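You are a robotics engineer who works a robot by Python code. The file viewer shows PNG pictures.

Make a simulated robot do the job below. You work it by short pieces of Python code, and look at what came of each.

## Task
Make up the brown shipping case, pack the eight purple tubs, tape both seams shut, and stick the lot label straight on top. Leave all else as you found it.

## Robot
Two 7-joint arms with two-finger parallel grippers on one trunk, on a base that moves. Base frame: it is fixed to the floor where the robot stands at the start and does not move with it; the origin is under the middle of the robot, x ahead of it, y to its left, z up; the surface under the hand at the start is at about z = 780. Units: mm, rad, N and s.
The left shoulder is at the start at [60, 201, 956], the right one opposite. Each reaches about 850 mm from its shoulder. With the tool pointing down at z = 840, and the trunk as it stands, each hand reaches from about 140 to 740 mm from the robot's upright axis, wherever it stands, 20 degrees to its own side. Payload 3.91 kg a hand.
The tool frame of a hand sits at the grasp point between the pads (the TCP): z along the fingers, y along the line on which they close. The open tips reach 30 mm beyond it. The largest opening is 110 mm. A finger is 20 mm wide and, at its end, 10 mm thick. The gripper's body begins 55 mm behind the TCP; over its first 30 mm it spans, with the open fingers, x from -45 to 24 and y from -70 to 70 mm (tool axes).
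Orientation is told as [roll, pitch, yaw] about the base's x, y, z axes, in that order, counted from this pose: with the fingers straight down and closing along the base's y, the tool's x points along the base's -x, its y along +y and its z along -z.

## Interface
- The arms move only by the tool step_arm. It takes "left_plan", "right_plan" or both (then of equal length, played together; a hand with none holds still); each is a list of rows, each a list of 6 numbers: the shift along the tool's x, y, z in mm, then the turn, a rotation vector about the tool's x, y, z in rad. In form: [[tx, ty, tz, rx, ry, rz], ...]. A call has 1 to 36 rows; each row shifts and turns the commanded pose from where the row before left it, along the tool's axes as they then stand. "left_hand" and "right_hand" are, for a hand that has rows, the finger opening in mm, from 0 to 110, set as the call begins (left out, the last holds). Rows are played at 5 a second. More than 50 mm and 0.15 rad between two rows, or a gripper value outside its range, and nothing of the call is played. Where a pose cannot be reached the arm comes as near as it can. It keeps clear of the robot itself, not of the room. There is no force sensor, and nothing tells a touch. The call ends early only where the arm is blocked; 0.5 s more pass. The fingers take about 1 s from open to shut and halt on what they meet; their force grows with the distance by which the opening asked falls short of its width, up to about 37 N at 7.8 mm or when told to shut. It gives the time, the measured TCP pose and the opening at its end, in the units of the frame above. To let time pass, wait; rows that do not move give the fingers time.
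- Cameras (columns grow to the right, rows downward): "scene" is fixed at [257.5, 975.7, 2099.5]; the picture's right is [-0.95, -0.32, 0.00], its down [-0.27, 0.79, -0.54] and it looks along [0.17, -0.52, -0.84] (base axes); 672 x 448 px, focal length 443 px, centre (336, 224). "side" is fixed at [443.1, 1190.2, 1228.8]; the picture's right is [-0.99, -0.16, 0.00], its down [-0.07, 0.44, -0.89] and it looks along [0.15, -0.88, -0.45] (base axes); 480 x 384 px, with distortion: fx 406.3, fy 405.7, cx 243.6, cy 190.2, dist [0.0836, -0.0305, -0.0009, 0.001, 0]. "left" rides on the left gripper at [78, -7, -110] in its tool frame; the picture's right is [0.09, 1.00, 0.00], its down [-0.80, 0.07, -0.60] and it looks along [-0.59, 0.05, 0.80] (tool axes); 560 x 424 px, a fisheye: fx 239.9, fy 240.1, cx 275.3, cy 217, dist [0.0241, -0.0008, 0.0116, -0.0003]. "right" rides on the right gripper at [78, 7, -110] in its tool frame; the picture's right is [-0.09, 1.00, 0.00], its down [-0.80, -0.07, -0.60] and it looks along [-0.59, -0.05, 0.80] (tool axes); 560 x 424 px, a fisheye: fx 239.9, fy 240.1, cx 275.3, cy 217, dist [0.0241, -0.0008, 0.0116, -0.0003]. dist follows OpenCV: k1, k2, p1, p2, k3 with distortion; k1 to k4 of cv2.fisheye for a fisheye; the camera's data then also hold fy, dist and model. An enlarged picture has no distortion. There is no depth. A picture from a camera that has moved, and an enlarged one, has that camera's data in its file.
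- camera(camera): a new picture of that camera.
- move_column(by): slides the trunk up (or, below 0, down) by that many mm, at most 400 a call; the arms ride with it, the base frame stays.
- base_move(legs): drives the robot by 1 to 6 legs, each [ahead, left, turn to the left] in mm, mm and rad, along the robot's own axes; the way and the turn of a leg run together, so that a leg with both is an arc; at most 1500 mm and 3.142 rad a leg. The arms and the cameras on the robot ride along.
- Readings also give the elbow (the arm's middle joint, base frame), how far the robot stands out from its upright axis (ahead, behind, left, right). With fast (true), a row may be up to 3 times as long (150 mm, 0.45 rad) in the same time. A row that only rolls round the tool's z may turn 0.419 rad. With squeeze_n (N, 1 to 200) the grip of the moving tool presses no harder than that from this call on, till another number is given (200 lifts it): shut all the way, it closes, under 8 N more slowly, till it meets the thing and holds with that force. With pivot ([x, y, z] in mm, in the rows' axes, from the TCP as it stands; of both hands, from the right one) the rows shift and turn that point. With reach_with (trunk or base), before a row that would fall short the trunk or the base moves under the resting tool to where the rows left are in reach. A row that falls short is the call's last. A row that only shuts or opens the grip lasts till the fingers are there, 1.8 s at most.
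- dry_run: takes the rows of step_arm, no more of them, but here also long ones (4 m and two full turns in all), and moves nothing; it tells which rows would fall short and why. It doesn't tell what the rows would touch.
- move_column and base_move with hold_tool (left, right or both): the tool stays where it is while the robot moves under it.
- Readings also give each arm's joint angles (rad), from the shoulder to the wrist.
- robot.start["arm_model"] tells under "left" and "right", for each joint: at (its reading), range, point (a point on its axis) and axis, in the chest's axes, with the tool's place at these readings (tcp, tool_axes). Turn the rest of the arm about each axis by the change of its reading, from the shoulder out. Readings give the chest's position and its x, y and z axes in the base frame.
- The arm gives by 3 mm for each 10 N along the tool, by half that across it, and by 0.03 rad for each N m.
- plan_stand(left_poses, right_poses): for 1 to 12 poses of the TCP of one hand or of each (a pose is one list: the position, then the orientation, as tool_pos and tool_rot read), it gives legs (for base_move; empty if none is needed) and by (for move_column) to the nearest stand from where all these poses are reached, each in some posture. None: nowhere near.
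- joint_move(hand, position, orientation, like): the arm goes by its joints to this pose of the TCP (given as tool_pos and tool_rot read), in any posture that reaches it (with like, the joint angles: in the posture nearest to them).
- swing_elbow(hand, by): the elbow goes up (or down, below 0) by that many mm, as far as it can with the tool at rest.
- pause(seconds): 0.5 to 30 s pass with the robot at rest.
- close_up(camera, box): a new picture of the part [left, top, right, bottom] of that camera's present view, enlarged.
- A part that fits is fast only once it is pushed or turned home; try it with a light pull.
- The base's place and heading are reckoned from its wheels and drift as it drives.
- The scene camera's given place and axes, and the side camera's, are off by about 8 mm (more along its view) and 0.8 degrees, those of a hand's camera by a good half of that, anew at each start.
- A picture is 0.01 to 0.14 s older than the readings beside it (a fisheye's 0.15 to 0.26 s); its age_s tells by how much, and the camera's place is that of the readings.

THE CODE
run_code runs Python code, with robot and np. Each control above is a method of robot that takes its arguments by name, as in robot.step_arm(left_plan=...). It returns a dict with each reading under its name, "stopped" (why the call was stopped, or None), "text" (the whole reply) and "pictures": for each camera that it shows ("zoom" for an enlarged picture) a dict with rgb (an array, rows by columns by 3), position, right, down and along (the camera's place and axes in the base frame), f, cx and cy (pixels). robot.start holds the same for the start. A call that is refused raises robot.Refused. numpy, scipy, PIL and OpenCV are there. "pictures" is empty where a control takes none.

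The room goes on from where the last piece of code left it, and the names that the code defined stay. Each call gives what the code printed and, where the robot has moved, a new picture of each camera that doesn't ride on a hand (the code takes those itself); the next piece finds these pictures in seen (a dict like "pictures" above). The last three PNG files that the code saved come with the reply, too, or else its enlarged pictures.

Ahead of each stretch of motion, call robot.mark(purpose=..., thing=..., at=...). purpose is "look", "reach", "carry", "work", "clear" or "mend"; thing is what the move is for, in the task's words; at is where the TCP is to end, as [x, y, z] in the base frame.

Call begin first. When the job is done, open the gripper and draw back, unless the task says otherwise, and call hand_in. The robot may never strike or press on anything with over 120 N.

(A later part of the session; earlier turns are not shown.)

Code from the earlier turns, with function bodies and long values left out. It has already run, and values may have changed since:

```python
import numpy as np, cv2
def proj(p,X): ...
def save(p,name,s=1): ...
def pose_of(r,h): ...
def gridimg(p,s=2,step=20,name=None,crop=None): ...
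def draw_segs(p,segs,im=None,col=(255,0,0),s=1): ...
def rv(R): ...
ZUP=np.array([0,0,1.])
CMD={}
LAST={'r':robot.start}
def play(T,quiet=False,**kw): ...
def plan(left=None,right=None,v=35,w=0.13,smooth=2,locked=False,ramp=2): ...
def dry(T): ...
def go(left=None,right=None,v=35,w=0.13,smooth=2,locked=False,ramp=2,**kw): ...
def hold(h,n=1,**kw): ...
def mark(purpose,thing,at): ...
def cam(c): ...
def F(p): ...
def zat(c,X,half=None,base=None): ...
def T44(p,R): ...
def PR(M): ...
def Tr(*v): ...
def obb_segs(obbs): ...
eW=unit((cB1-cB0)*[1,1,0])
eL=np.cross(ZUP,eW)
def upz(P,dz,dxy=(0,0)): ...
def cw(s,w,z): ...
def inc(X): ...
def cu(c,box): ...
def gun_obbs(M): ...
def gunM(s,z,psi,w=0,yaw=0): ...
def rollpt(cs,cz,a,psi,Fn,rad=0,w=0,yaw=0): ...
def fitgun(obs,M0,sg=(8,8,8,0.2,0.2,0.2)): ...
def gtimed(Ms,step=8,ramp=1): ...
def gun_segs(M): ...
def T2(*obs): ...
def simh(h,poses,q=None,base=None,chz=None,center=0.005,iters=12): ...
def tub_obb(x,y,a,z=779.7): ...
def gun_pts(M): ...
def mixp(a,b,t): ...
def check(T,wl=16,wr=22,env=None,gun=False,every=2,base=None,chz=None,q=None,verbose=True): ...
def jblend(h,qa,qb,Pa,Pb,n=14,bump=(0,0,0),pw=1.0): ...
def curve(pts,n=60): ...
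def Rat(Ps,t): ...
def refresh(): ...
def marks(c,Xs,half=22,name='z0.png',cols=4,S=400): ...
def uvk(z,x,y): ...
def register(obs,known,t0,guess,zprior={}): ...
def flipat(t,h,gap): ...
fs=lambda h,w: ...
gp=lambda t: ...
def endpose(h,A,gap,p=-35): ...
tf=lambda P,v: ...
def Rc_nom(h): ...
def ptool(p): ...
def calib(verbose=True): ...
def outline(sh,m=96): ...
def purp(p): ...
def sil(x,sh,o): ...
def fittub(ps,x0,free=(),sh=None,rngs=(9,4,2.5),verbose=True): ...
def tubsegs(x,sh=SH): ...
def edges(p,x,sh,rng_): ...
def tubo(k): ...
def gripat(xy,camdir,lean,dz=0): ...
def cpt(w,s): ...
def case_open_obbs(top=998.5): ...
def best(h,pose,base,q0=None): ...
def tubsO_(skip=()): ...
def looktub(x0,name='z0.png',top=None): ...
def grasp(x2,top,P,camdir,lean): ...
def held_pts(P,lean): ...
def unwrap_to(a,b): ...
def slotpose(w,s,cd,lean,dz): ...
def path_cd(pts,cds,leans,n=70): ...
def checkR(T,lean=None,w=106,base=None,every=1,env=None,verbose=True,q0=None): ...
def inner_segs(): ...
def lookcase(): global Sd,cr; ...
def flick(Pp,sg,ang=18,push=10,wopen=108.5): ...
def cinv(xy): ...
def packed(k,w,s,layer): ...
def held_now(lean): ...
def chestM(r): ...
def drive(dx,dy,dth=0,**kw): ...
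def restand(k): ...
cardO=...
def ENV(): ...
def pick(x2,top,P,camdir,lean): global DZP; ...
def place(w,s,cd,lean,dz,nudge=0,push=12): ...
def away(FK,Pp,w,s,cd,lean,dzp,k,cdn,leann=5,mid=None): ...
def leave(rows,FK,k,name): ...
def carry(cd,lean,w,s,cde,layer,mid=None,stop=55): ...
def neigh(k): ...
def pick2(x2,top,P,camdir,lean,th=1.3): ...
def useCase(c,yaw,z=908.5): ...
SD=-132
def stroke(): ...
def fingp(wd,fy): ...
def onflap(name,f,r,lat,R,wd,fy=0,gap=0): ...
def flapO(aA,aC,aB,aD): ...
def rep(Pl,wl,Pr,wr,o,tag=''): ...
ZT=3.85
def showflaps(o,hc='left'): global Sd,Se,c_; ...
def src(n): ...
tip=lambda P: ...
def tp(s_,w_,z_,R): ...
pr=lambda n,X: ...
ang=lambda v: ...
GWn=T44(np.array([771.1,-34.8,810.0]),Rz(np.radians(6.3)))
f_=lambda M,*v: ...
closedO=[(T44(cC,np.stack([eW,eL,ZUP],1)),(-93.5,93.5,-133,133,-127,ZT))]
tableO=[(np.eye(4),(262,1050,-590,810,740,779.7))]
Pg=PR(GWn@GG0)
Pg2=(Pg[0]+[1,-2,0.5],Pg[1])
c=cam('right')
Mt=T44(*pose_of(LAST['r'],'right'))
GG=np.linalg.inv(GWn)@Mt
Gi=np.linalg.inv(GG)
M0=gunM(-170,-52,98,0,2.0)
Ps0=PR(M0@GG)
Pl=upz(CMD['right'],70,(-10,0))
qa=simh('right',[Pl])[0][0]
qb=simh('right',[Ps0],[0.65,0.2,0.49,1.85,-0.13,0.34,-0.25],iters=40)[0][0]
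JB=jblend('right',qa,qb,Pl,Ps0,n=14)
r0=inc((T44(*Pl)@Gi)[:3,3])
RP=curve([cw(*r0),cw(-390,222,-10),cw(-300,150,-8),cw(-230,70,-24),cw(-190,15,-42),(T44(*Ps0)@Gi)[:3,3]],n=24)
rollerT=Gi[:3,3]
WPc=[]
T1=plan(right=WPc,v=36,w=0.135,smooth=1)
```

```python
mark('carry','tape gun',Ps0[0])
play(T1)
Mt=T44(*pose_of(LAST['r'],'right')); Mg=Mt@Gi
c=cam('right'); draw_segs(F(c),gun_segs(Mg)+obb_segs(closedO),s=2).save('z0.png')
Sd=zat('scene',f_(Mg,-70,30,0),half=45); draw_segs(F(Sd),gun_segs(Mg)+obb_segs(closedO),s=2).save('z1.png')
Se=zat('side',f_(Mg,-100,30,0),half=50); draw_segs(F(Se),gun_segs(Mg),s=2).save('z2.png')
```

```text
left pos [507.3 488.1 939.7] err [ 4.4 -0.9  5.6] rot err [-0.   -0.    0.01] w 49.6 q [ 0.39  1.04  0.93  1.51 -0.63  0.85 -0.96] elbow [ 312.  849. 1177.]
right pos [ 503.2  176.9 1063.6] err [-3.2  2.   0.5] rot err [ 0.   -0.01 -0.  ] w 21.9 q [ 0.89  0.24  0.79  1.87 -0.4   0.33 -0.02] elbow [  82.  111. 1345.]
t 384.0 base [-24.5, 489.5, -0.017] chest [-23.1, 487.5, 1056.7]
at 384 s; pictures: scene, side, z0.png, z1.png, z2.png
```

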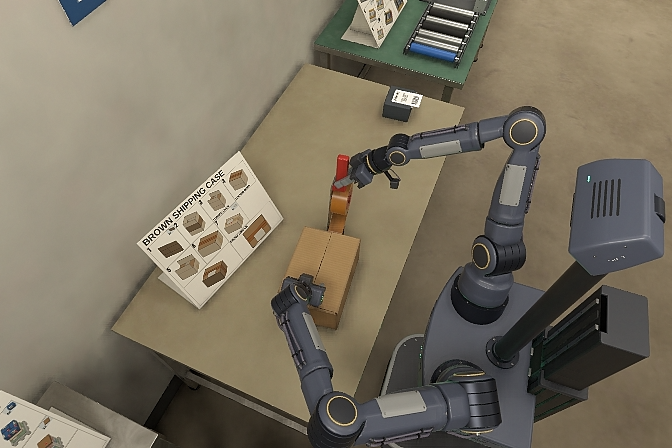

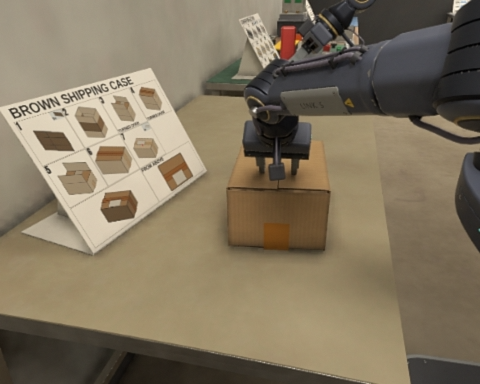

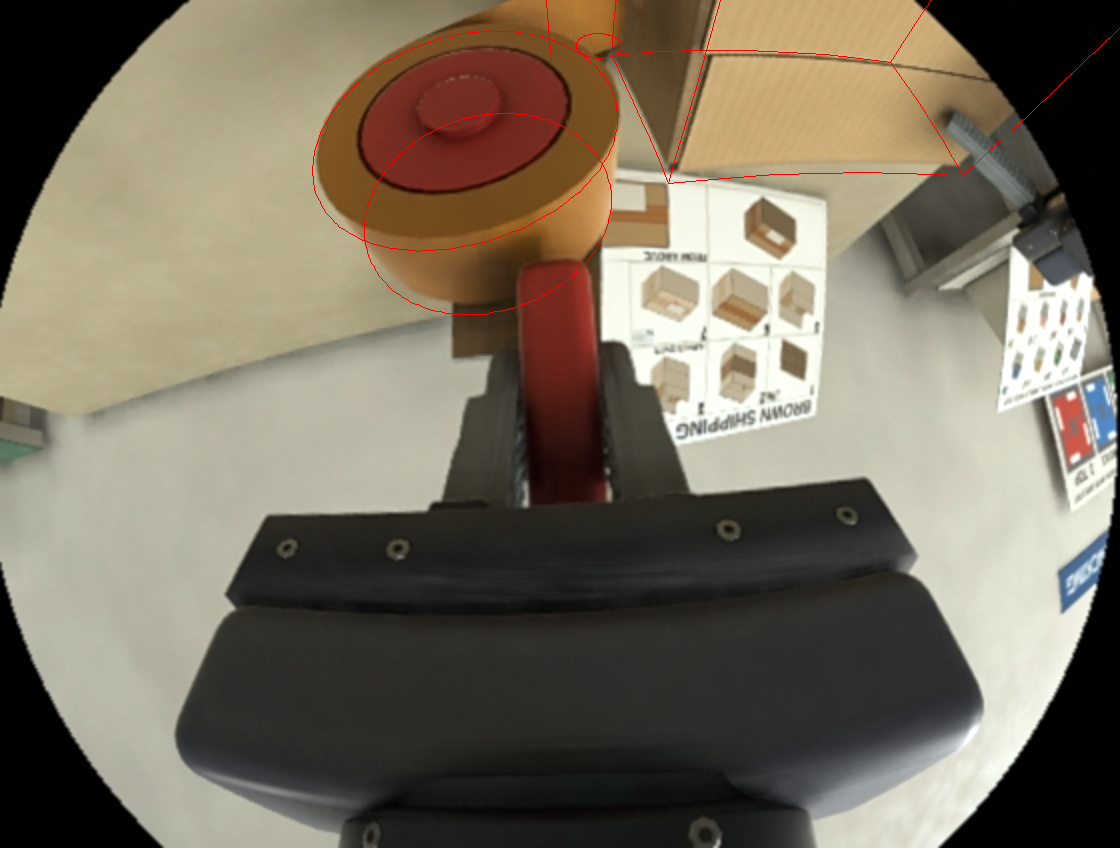

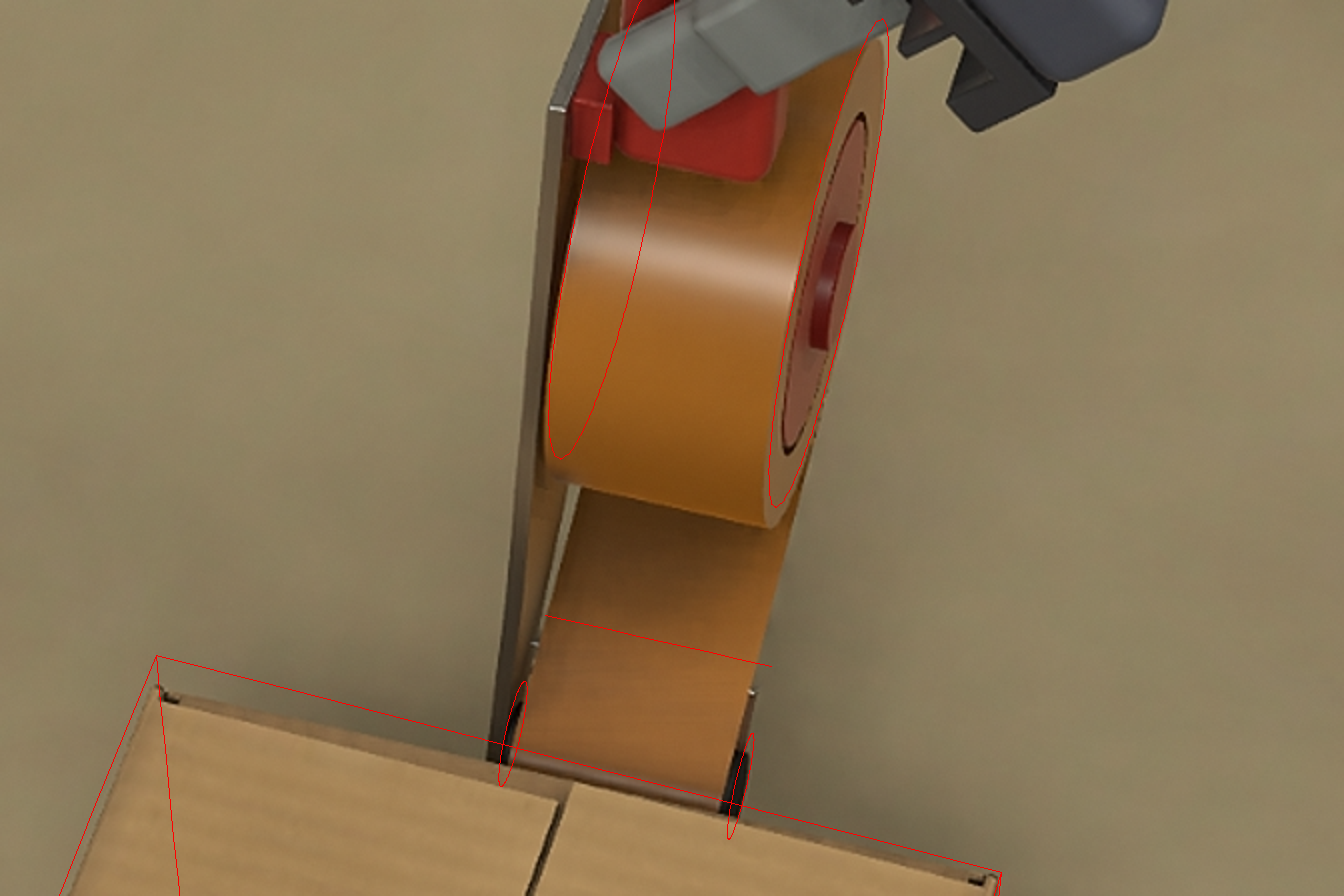

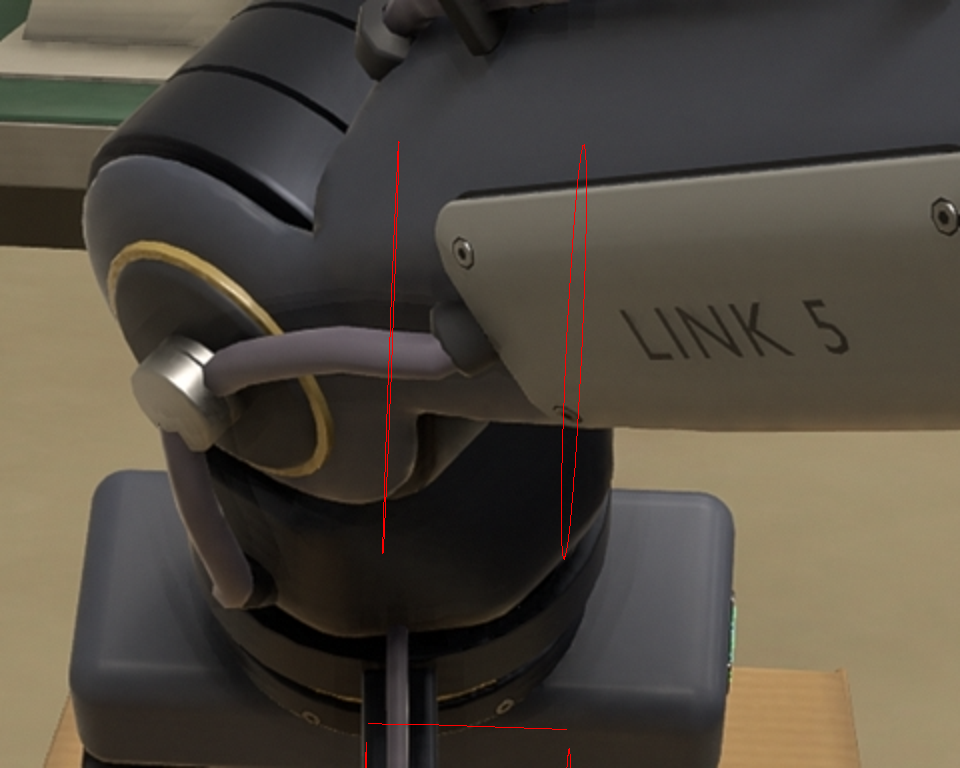

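```python
Rk=cu('right',[140,0,340,200]); Rk['cam']='right'; gridimg(Rk,2,20,'z0.png')
Sd2=zat('scene',f_(Mg,-10,15,0),half=16); gridimg(Sd2,1.5,20,'z1.png')
Sd3=zat('scene',f_(Mg,-104,61,20),half=22); gridimg(Sd3,1.5,20,'z2.png')
print(Rk['rgb'].shape,Sd2['rgb'].shape)
```

```text
(560, 560, 3) (448, 672, 3)
at 384 s; pictures: z0.png, z1.png, z2.png
```

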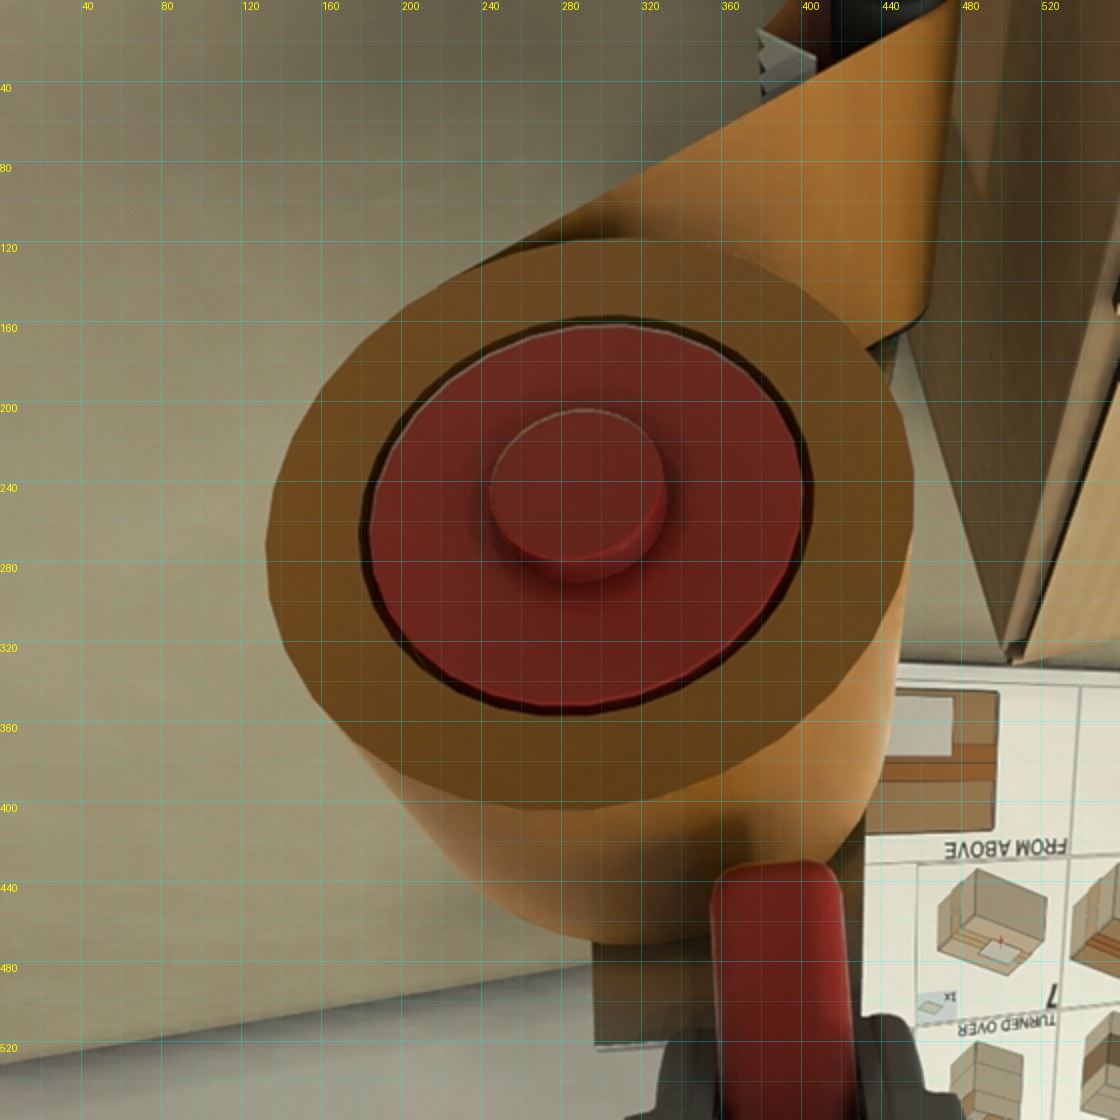

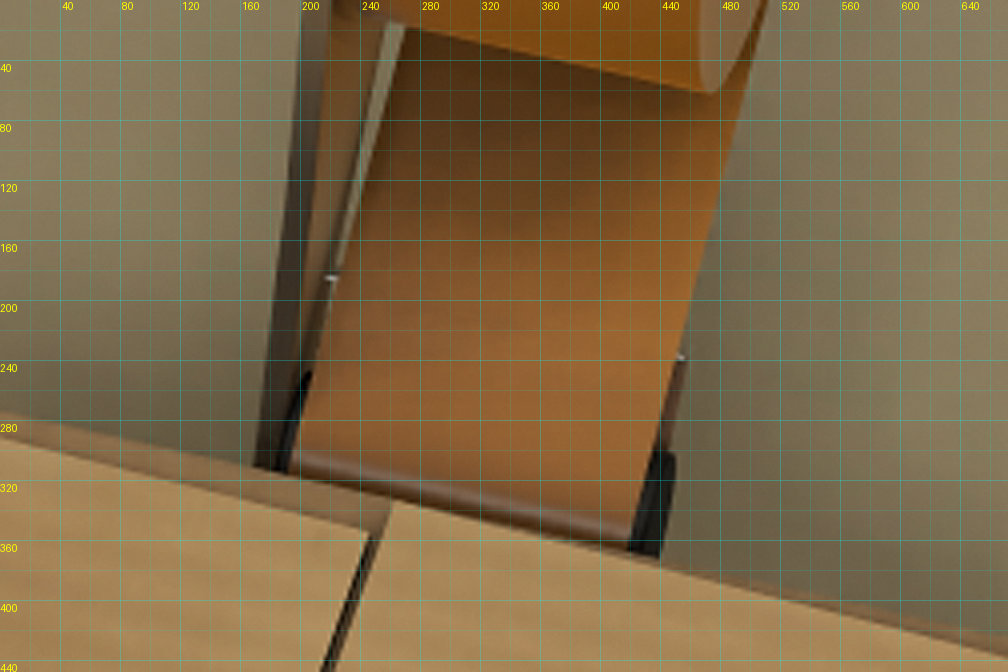

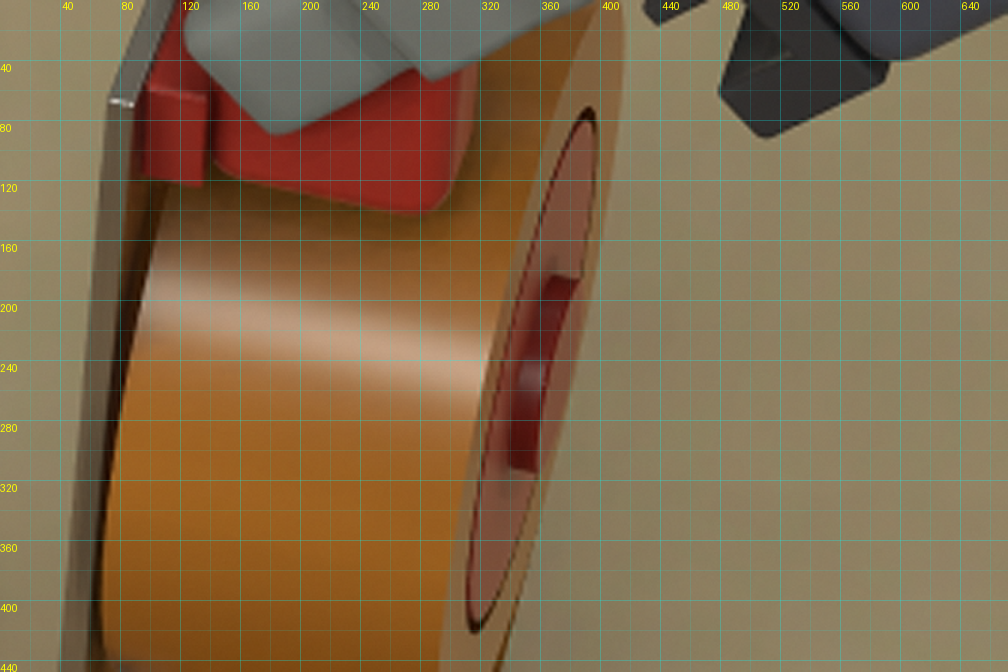

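```python
obs=[(F(Rk),(288,241),(-104.5,61,29)),(F(Sd3),(371,251),(-104.5,61,29)),(F(Rk),(378,15),(-11.3,25.7,25.6)),(F(Rk),(407,28),(-19.6,17.2,25.6)),(F(Sd2),(454,238),(-19.6,17.2,25)),(F(Sd2),(221,185),(-19.6,17.2,-25))]
Mfit=fitgun(obs,Mg,sg=(6,1.5,4,0.03,0.03,0.03))
print('roller model',inc(Mg[:3,3]).round(1),'fit',inc(Mfit[:3,3]).round(1)); print((np.linalg.inv(Mfit)@Mt).round(3))
draw_segs(F(Rk),gun_segs(Mfit),s=1.6).save('z0.png'); draw_segs(F(Sd),gun_segs(Mfit),s=1.6).save('z1.png')
print('target axes',M0[:3,:3].round(3),'\nfit',Mfit[:3,:3].round(3))
```

```text
gun fit [ 5.8 -0.4 -1.9] [-0.4 -0.3 -0.4] [0.3 0.3 0.8 0.5 0.5 0.3]
roller model [-167.8   -1.5  -47.6] fit [-165.2   -0.9  -52.9]
[[   0.71   -0.      0.71 -216.9 ]
 [  -0.01   -1.      0.     33.38]
 [   0.71   -0.01   -0.71   10.59]
 [   0.      0.      0.      1.  ]]
target axes [[-0.01  0.06 -1.  ]
 [ 0.14 -0.99 -0.06]
 [-0.99 -0.14 -0.  ]] 
fit [[-0.01  0.07 -1.  ]
 [ 0.15 -0.99 -0.07]
 [-0.99 -0.15 -0.  ]]
at 384 s; pictures: z0.png, z1.png
```

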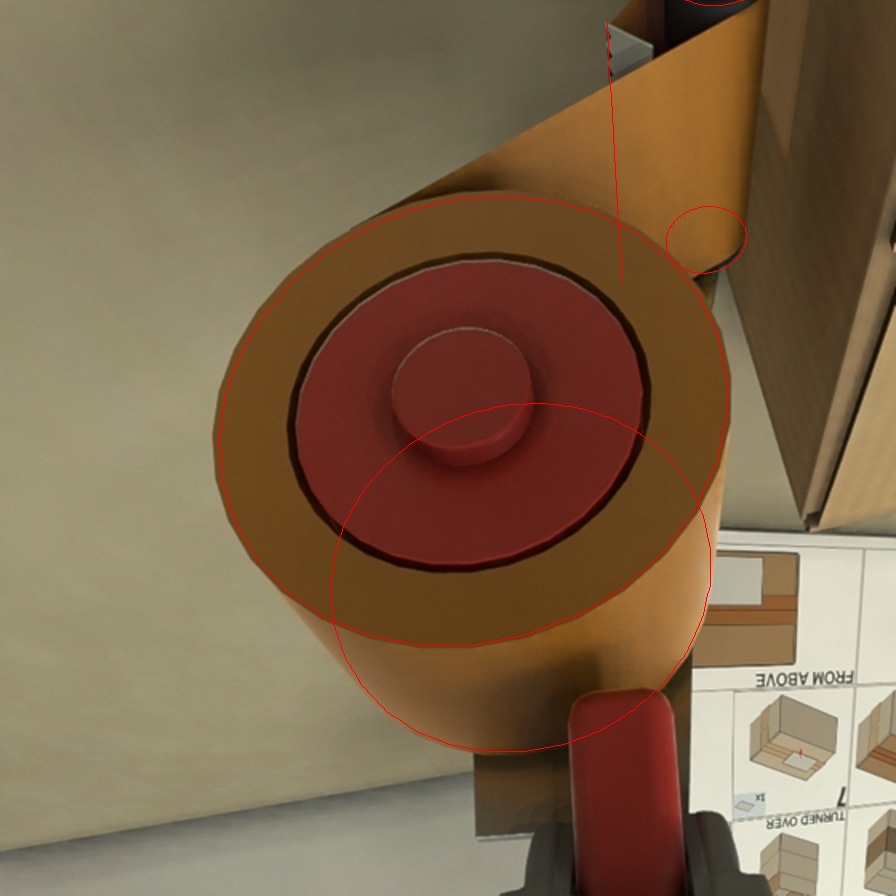

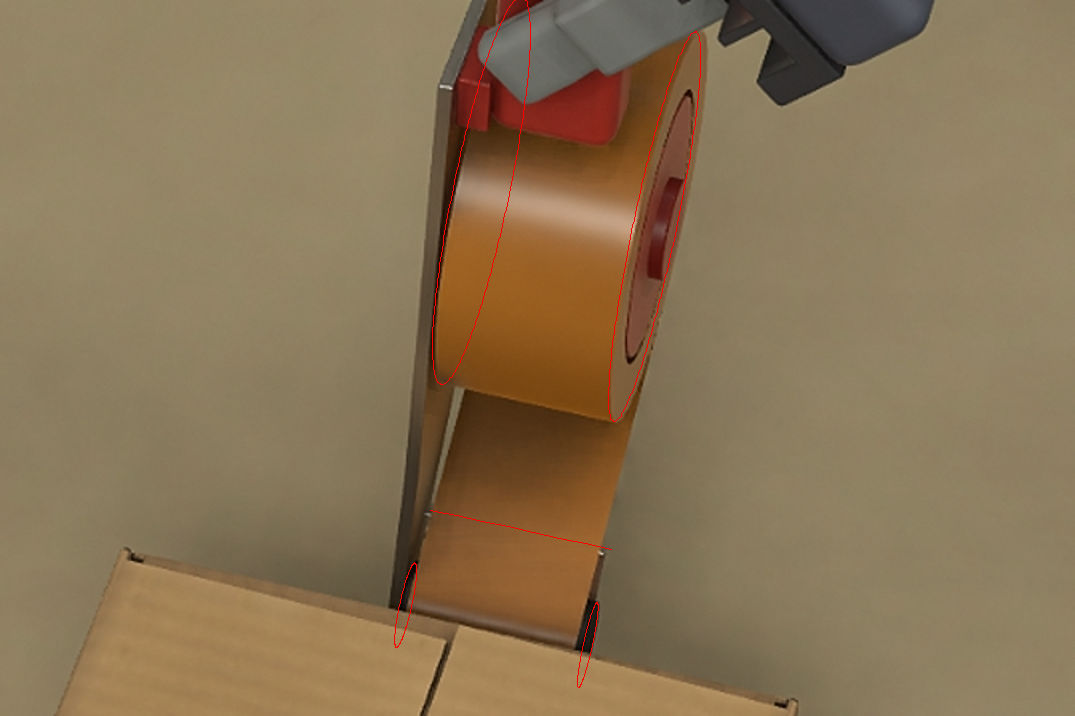

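```python
GG=np.linalg.inv(Mfit)@Mt; Gi=np.linalg.inv(GG)
def rol():
    Mc=T44(*CMD['right'])@Gi; Ma=T44(*pose_of(LAST['r'],'right'))@Gi
    a_,c_=inc(Ma[:3,3])-[0,0,ZT],inc(Mc[:3,3])-[0,0,ZT]; print('roller read',a_.round(1),'cmd',c_.round(1),'diff',(a_-c_).round(1),'rot',np.degrees(rv(Ma[:3,:3]@Mc[:3,:3].T)).round(2)); return a_-c_
E0=rol()
def sh(M,E): return Tr(*(-(E[0]*eL+E[1]*eW+E[2]*ZUP)))@M
Ms=[sh(gunM(-150,-60,98,0,1.7),E0),sh(rollpt(SD,-60,180,98,5.5,yaw=1.7),E0)]
mark('work','tape on the top seam',PR(Ms[-1]@GG)[0])
play({'right':gtimed(Ms,step=7)}); rol()
Rk=cu('right',[230,0,430,130]); Rk['cam']='right'; save(Rk,'z0.png',1.5)
```

```text
roller read [-165.2   -0.9  -56.7] cmd [-167.4    0.5  -57.3] diff [ 2.2 -1.4  0.6] rot [ 0.06 -0.44 -0.05]
left pos [507.3 488.1 939.7] err [ 4.4 -0.9  5.6] rot err [ 0.   -0.    0.01] w 49.6 q [ 0.39  1.04  0.93  1.51 -0.63  0.85 -0.96] elbow [ 310.  846. 1178.]
right pos [ 500.   205.8 1060.2] err [-4.7  0.4 -0. ] rot err [-0.03 -0.01  0.  ] w 21.9 q [ 0.66  0.2   0.6   1.94 -0.59  0.27  0.22] elbow [  80.  132. 1353.]
t 385.5 base [-24.5, 489.5, -0.017] chest [-23.1, 487.3, 1056.7]
roller read [-143.3   -0.6  -62.1] cmd [-138.3    1.4  -60.6] diff [-5.  -2.  -1.5] rot [-1.47 -0.76  0.03]
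at 386 s; pictures: scene, side, z0.png
```

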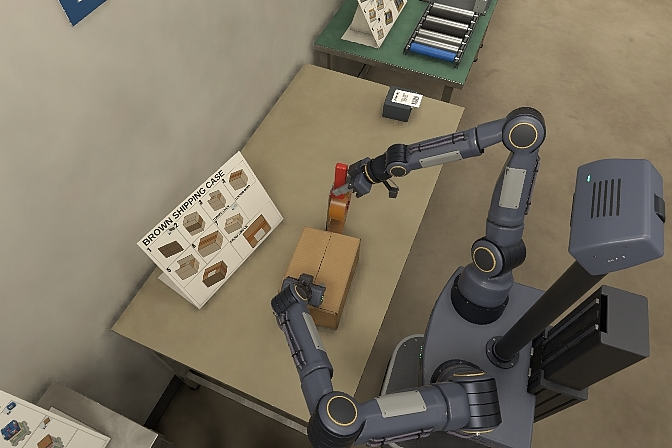

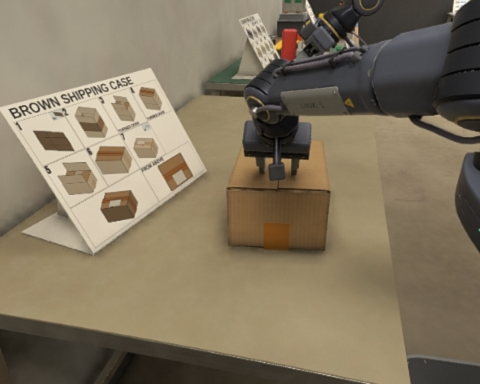

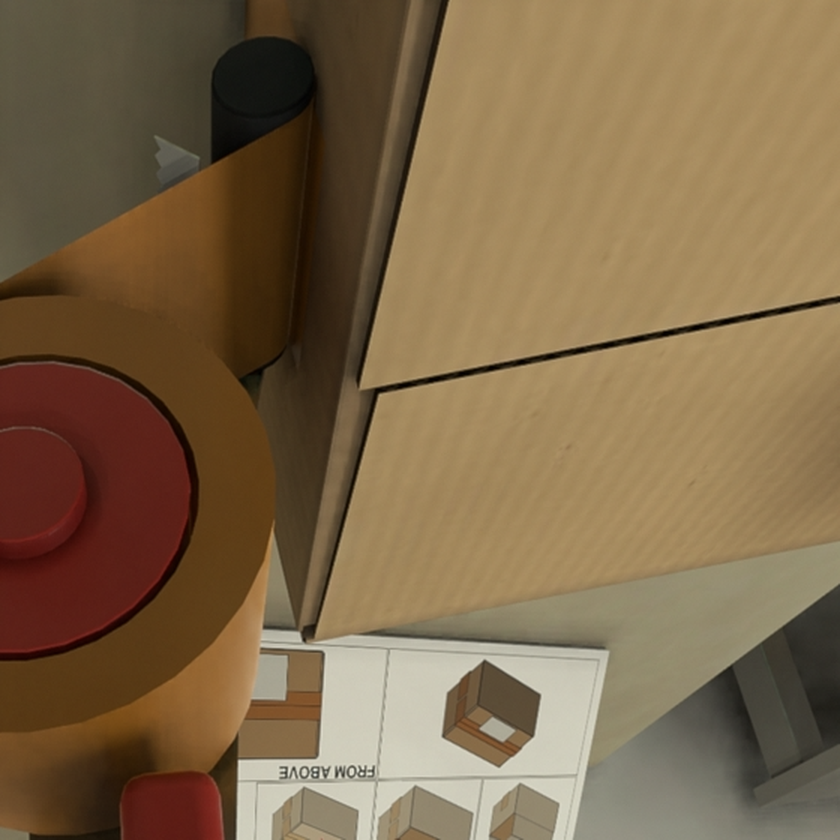

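```python
Ms=[gunM(s_,z_,ps,1.6,yw) for s_,z_,ps,yw in((-136.6,-56,98,1.7),(-136.4,-30,97,1.7),(-136.2,-8,96.5,1.7),(-136,0,95,1.5),(-135,8,93,1.2),(-131,14,90,0.8),(-125.5,14.5,87.5,0.4),(-123.5,10.5,86.5,0.2),(-118,9.8,85,0))]
Tt=gtimed(Ms,step=7); print(len(Tt))
play({'right':Tt}); rol()
Rk=cu('right',[180,0,400,140]); Rk['cam']='right'; save(Rk,'z0.png',1.5)
Sd=zat('scene',cw(-110,0,10),half=30); save(Sd,'z1.png',1.5)
```

```text
15
left pos [507.2 488.2 939.7] err [ 4.3 -0.8  5.6] rot err [-0.   -0.    0.01] w 49.6 q [ 0.39  1.04  0.93  1.51 -0.63  0.85 -0.96] elbow [ 310.  846. 1177.]
right pos [ 496.9  280.1 1138.4] err [-4.1  5.2 -1. ] rot err [ 0. -0.  0.] w 21.9 q [ 0.32  0.15  0.66  1.86 -1.05  0.68  0.77] elbow [  79.  155. 1363.]
t 389.3 base [-24.5, 489.5, -0.017] chest [-23.1, 487.8, 1056.7]
roller read [-112.3   -1.6    8.8] cmd [-118.     1.6    9.8] diff [ 5.7 -3.2 -1. ] rot [ 0.1  -0.19  0.07]
at 389 s; pictures: scene, side, z0.png, z1.png
```

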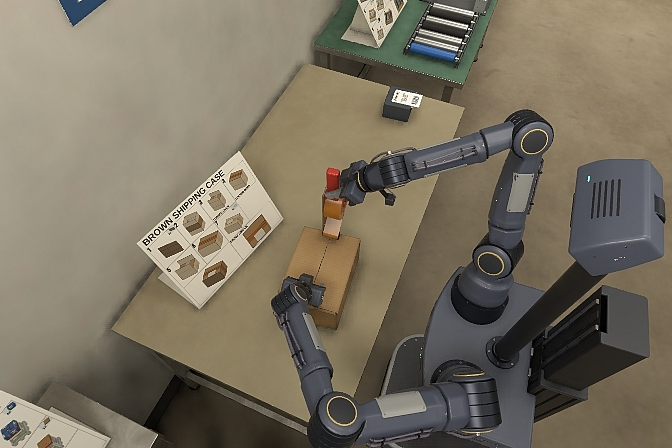

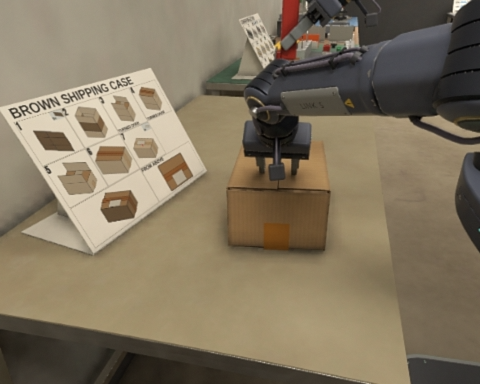

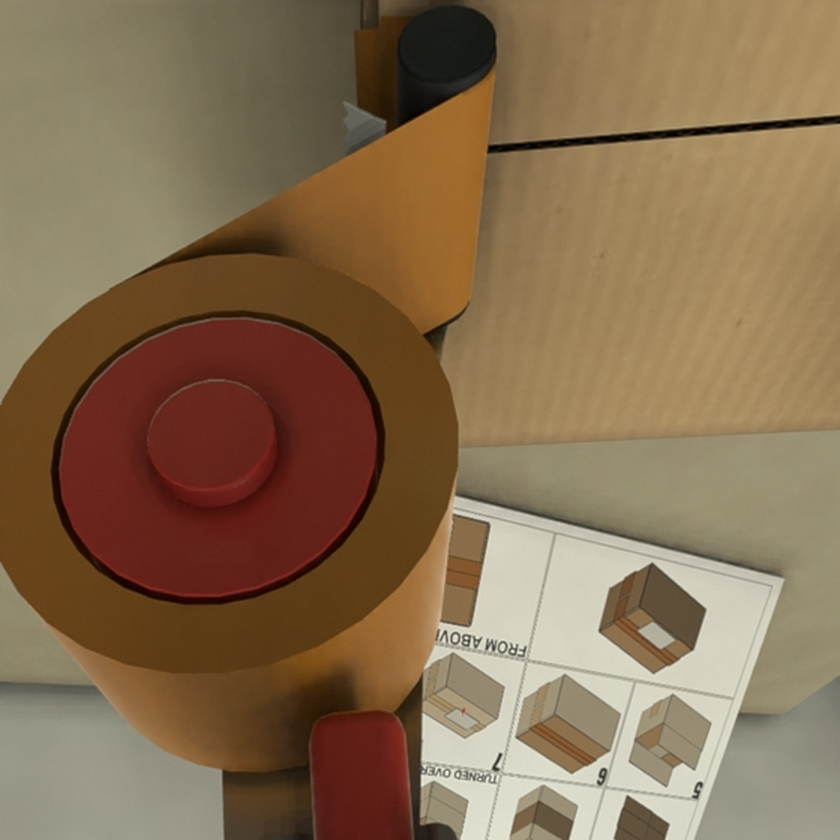

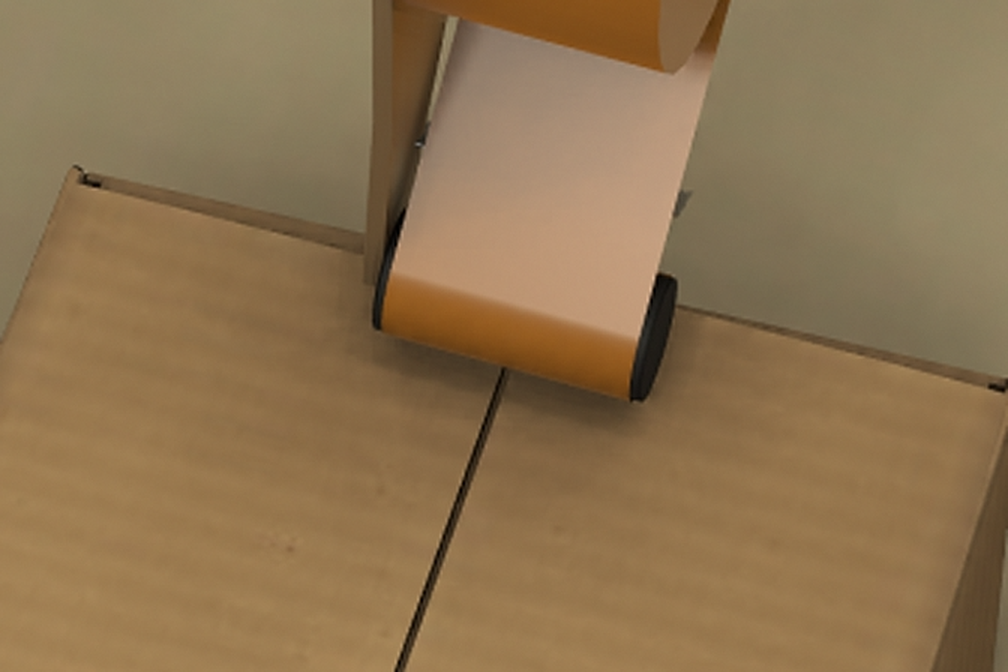

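```python
Mg=T44(*pose_of(LAST['r'],'right'))@Gi
X,e=T2((Sd,(654/1.5,338/1.5)),(Rk,(447/1.5,45/1.5))); print('near end centre',X.round(1),(inc(X)-[0,0,ZT]).round(1),e,'model',(inc(f_(Mg,0,0,26))-[0,0,ZT]).round(1))
draw_segs(F(Rk),gun_segs(Mg),s=1.5).save('z0.png'); draw_segs(F(Sd),gun_segs(Mg),s=1.5).save('z1.png')
c=cam('left'); uu,vv=proj(F(c),cw(-110,0,10)); Zl=cu('left',[uu-35,vv-35,uu+35,vv+35]); Zl['cam']='left'; draw_segs(F(Zl),gun_segs(Mg),s=1.5).save('z2.png')
```

```text
near end centre [482.4 293.2 922.9] [-113.5  -27.1   12.3] [0.3, 0.3] model [-112.3  -27.6    8.7]
at 389 s; pictures: z0.png, z1.png, z2.png
```

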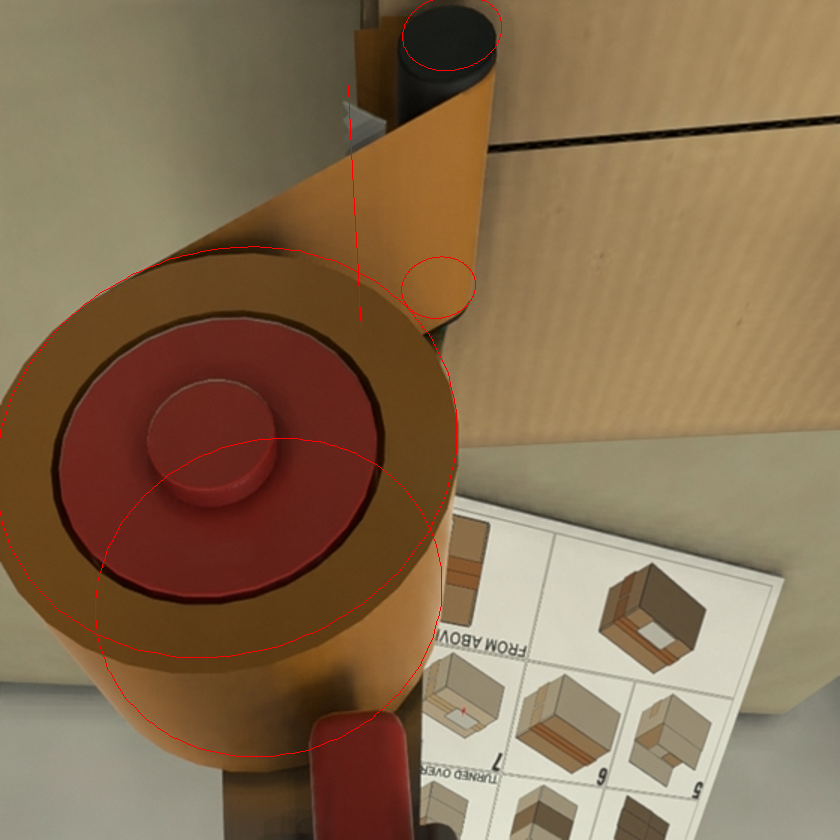

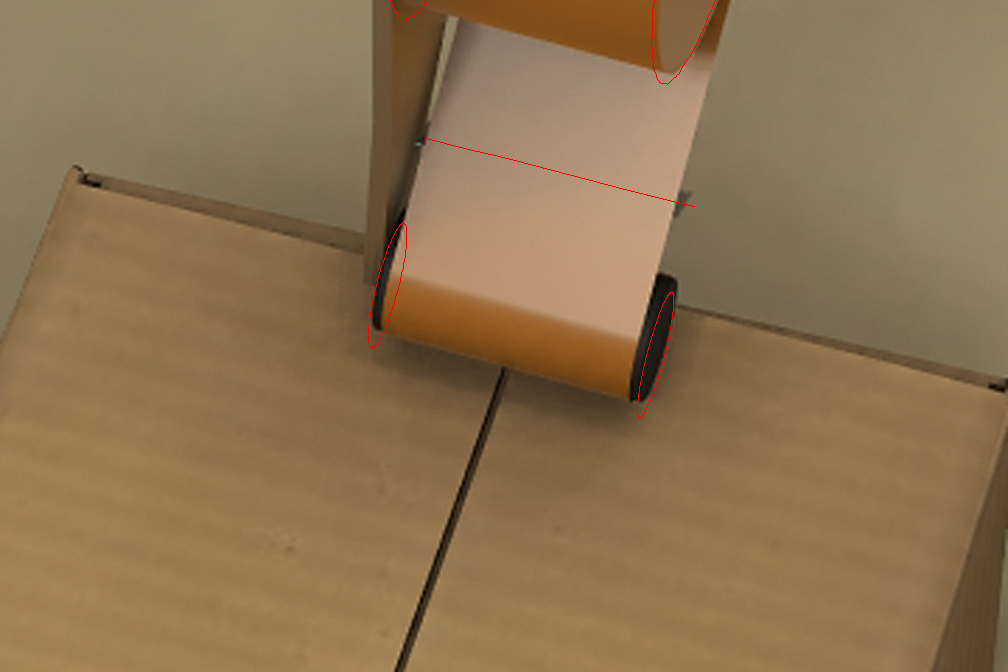

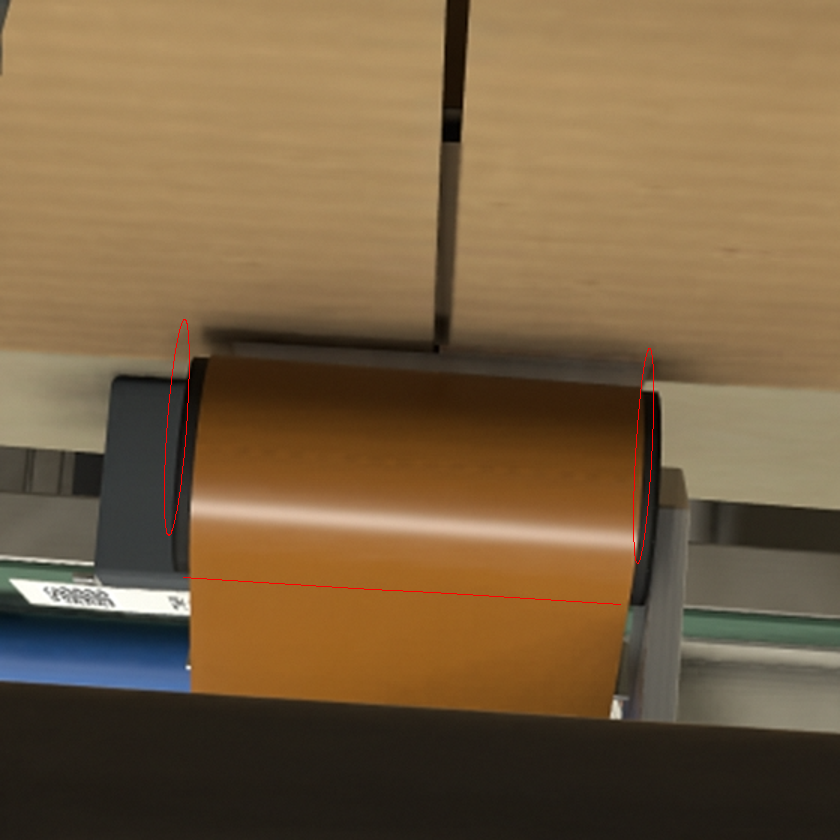

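```python
Mt=T44(*pose_of(LAST['r'],'right'))
obs=[(F(Sd),(654/1.5,338/1.5),(0,0,26)),(F(Rk),(447/1.5,45/1.5),(0,0,26)),(F(Rk),(211/1.5,436/1.5),(-104.5,61,29)),(F(Rk),(343/1.5,102/1.5),(-11.3,25.7,25.6)),(F(Sd),(692/1.5,192/1.5),(-11.3,25.7,25.6)),(F(Zl),(186/1.5,464/1.5),(0,0,26)),(F(Zl),(651/1.5,497/1.5),(0,0,-26))]
Mfit=fitgun(obs,Mg,sg=(6,1.5,4,0.03,0.03,0.03))
print('roller fit',(inc(Mfit[:3,3])-[0,0,ZT]).round(1),'ends',(inc(f_(Mfit,0,0,26))-[0,0,ZT]).round(1),(inc(f_(Mfit,0,0,-26))-[0,0,ZT]).round(1)); print((np.linalg.inv(Mfit)@Mt).round(3))
print(Mfit[:3,:3].round(3))
```

```text
gun fit [-4.   0.1  0.4] [0.4 0.3 0.5] [0.1 0.6 0.1 0.4 0.3 0.5 0.6]
roller fit [-113.7   -0.9   12.7] ends [-113.6  -26.9   12.5] [-113.8   25.1   12.9]
[[   0.7    -0.01    0.71 -212.98]
 [  -0.01   -1.     -0.01   33.38]
 [   0.71   -0.     -0.7    10.13]
 [   0.      0.      0.      1.  ]]
[[ 0.01  0.02 -1.  ]
 [-0.09 -0.99 -0.02]
 [-1.    0.09 -0.01]]
at 389 s; pictures: none, as the robot has not moved
```

```python
GG=np.linalg.inv(Mfit)@Mt; Gi=np.linalg.inv(GG); E1=rol()
Ms=[gunM(-126,11,86,2.2,0),gunM(-127.5,8.3,86,2.2,0)]
play({'right':gtimed(Ms,step=5)}); rol()
c=cam('left'); uu,vv=proj(F(c),cw(-110,0,10)); Zl=cu('left',[uu-35,vv-35,uu+35,vv+35]); Zl['cam']='left'; save(Zl,'z2.png',1.5)
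Rk=cu('right',[180,0,400,140]); Rk['cam']='right'; draw_segs(F(Rk),gun_segs(T44(*pose_of(LAST['r'],'right'))@Gi),s=1.5).save('z0.png')
```

```text
roller read [-113.7   -0.9   12.7] cmd [-119.4    2.4   13.7] diff [ 5.7 -3.2 -1. ] rot [ 0.1  -0.19  0.07]
left pos [507.2 488.2 939.7] err [ 4.3 -0.8  5.6] rot err [-0.   -0.    0.01] w 49.6 q [ 0.39  1.04  0.93  1.51 -0.63  0.85 -0.96] elbow [ 310.  846. 1177.]
right pos [ 498.9  266.2 1136.2] err [-3.6  4.9  2.5] rot err [ 0.   -0.01 -0.01] w 21.9 q [ 0.37  0.14  0.65  1.86 -0.98  0.63  0.69] elbow [  74.  153. 1364.]
t 390.5 base [-24.5, 489.5, -0.017] chest [-23.4, 487.9, 1056.8]
roller read [-121.8    0.2   10.9] cmd [-127.5    2.2    8.3] diff [ 5.7 -2.   2.6] rot [ 0.22 -0.34 -0.4 ]
at 391 s; pictures: scene, side, z2.png, z0.png
```

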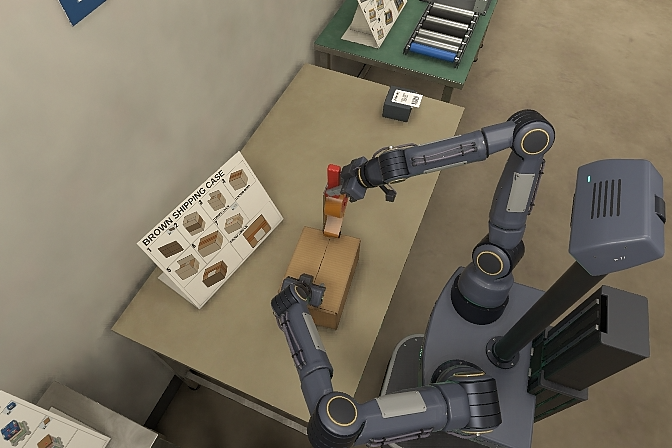

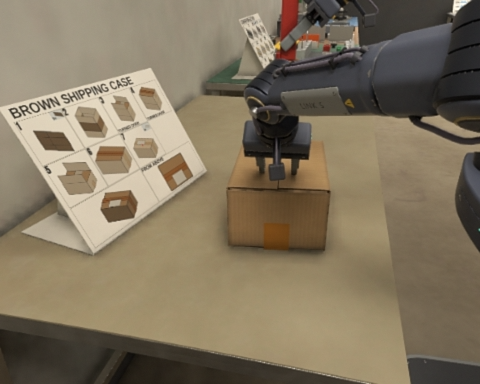

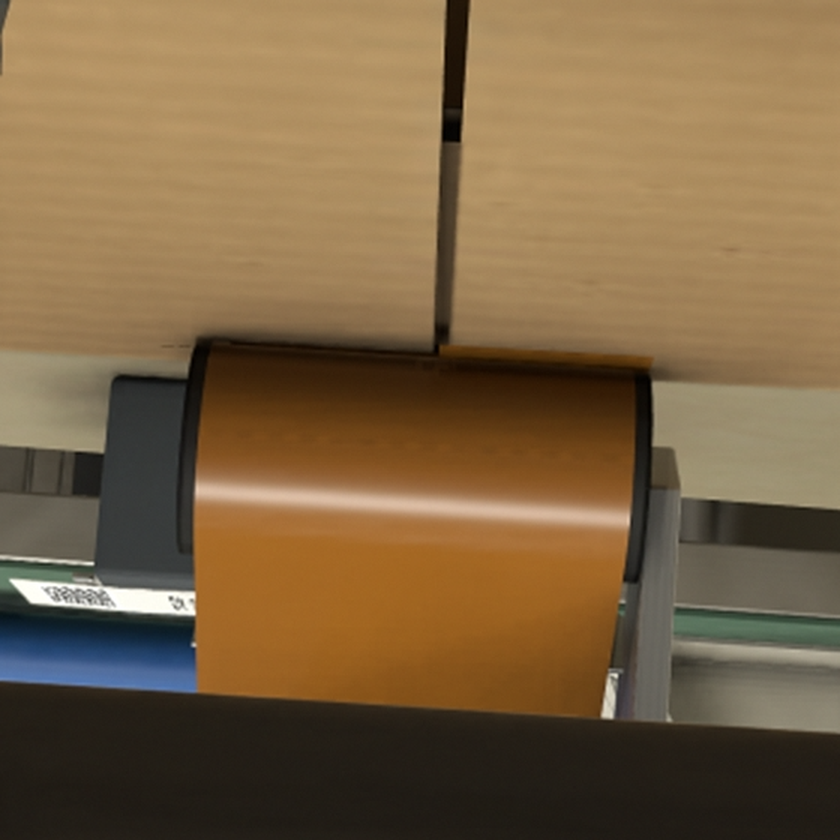

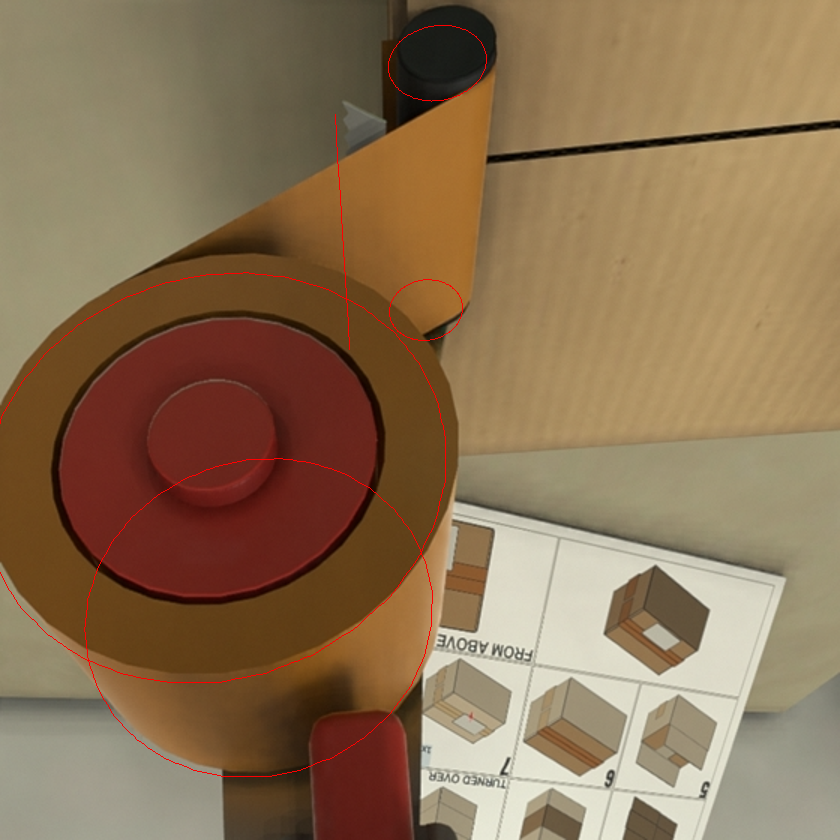

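```python
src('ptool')
pt_=ptool(Rk); Mt=pt_ if isinstance(pt_,np.ndarray) else T44(*pt_)
print('settled - read',(Mt[:3,3]-pose_of(LAST['r'],'right')[0]).round(1),np.degrees(rv(Mt[:3,:3]@pose_of(LAST['r'],'right')[1].T)).round(2))
Sd=zat('scene',cw(-110,0,10),half=30); save(Sd,'z1.png',1.5)
obs=[(F(Rk),(447/1.5,45/1.5),(0,0,26)),(F(Rk),(211/1.5,436/1.5),(-104.5,61,29)),(F(Rk),(343/1.5,102/1.5),(-11.3,25.7,25.6)),(F(Zl),(190/1.5,447/1.5),(0,0,26)),(F(Zl),(643/1.5,478/1.5),(0,0,-26))]
Mfit=fitgun(obs,Mt@Gi,sg=(6,1.5,4,0.03,0.03,0.03))
print('roller fit',(inc(Mfit[:3,3])-[0,0,ZT]).round(1),'ends',(inc(f_(Mfit,0,0,26))-[0,0,ZT]).round(1),(inc(f_(Mfit,0,0,-26))-[0,0,ZT]).round(1)); print((np.linalg.inv(Mfit)@Mt).round(3))
draw_segs(F(Sd),gun_segs(Mfit),s=1.5).save('z1.png')
```

```text
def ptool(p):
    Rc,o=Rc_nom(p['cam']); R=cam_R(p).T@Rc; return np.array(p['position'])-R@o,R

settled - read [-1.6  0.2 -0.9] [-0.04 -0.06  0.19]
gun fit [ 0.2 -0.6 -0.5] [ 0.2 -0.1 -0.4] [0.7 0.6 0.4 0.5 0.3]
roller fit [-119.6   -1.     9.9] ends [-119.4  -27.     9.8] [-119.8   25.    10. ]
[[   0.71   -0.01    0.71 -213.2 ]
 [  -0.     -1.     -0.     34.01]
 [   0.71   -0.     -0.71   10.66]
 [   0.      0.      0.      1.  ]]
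at 391 s; pictures: z1.png
```

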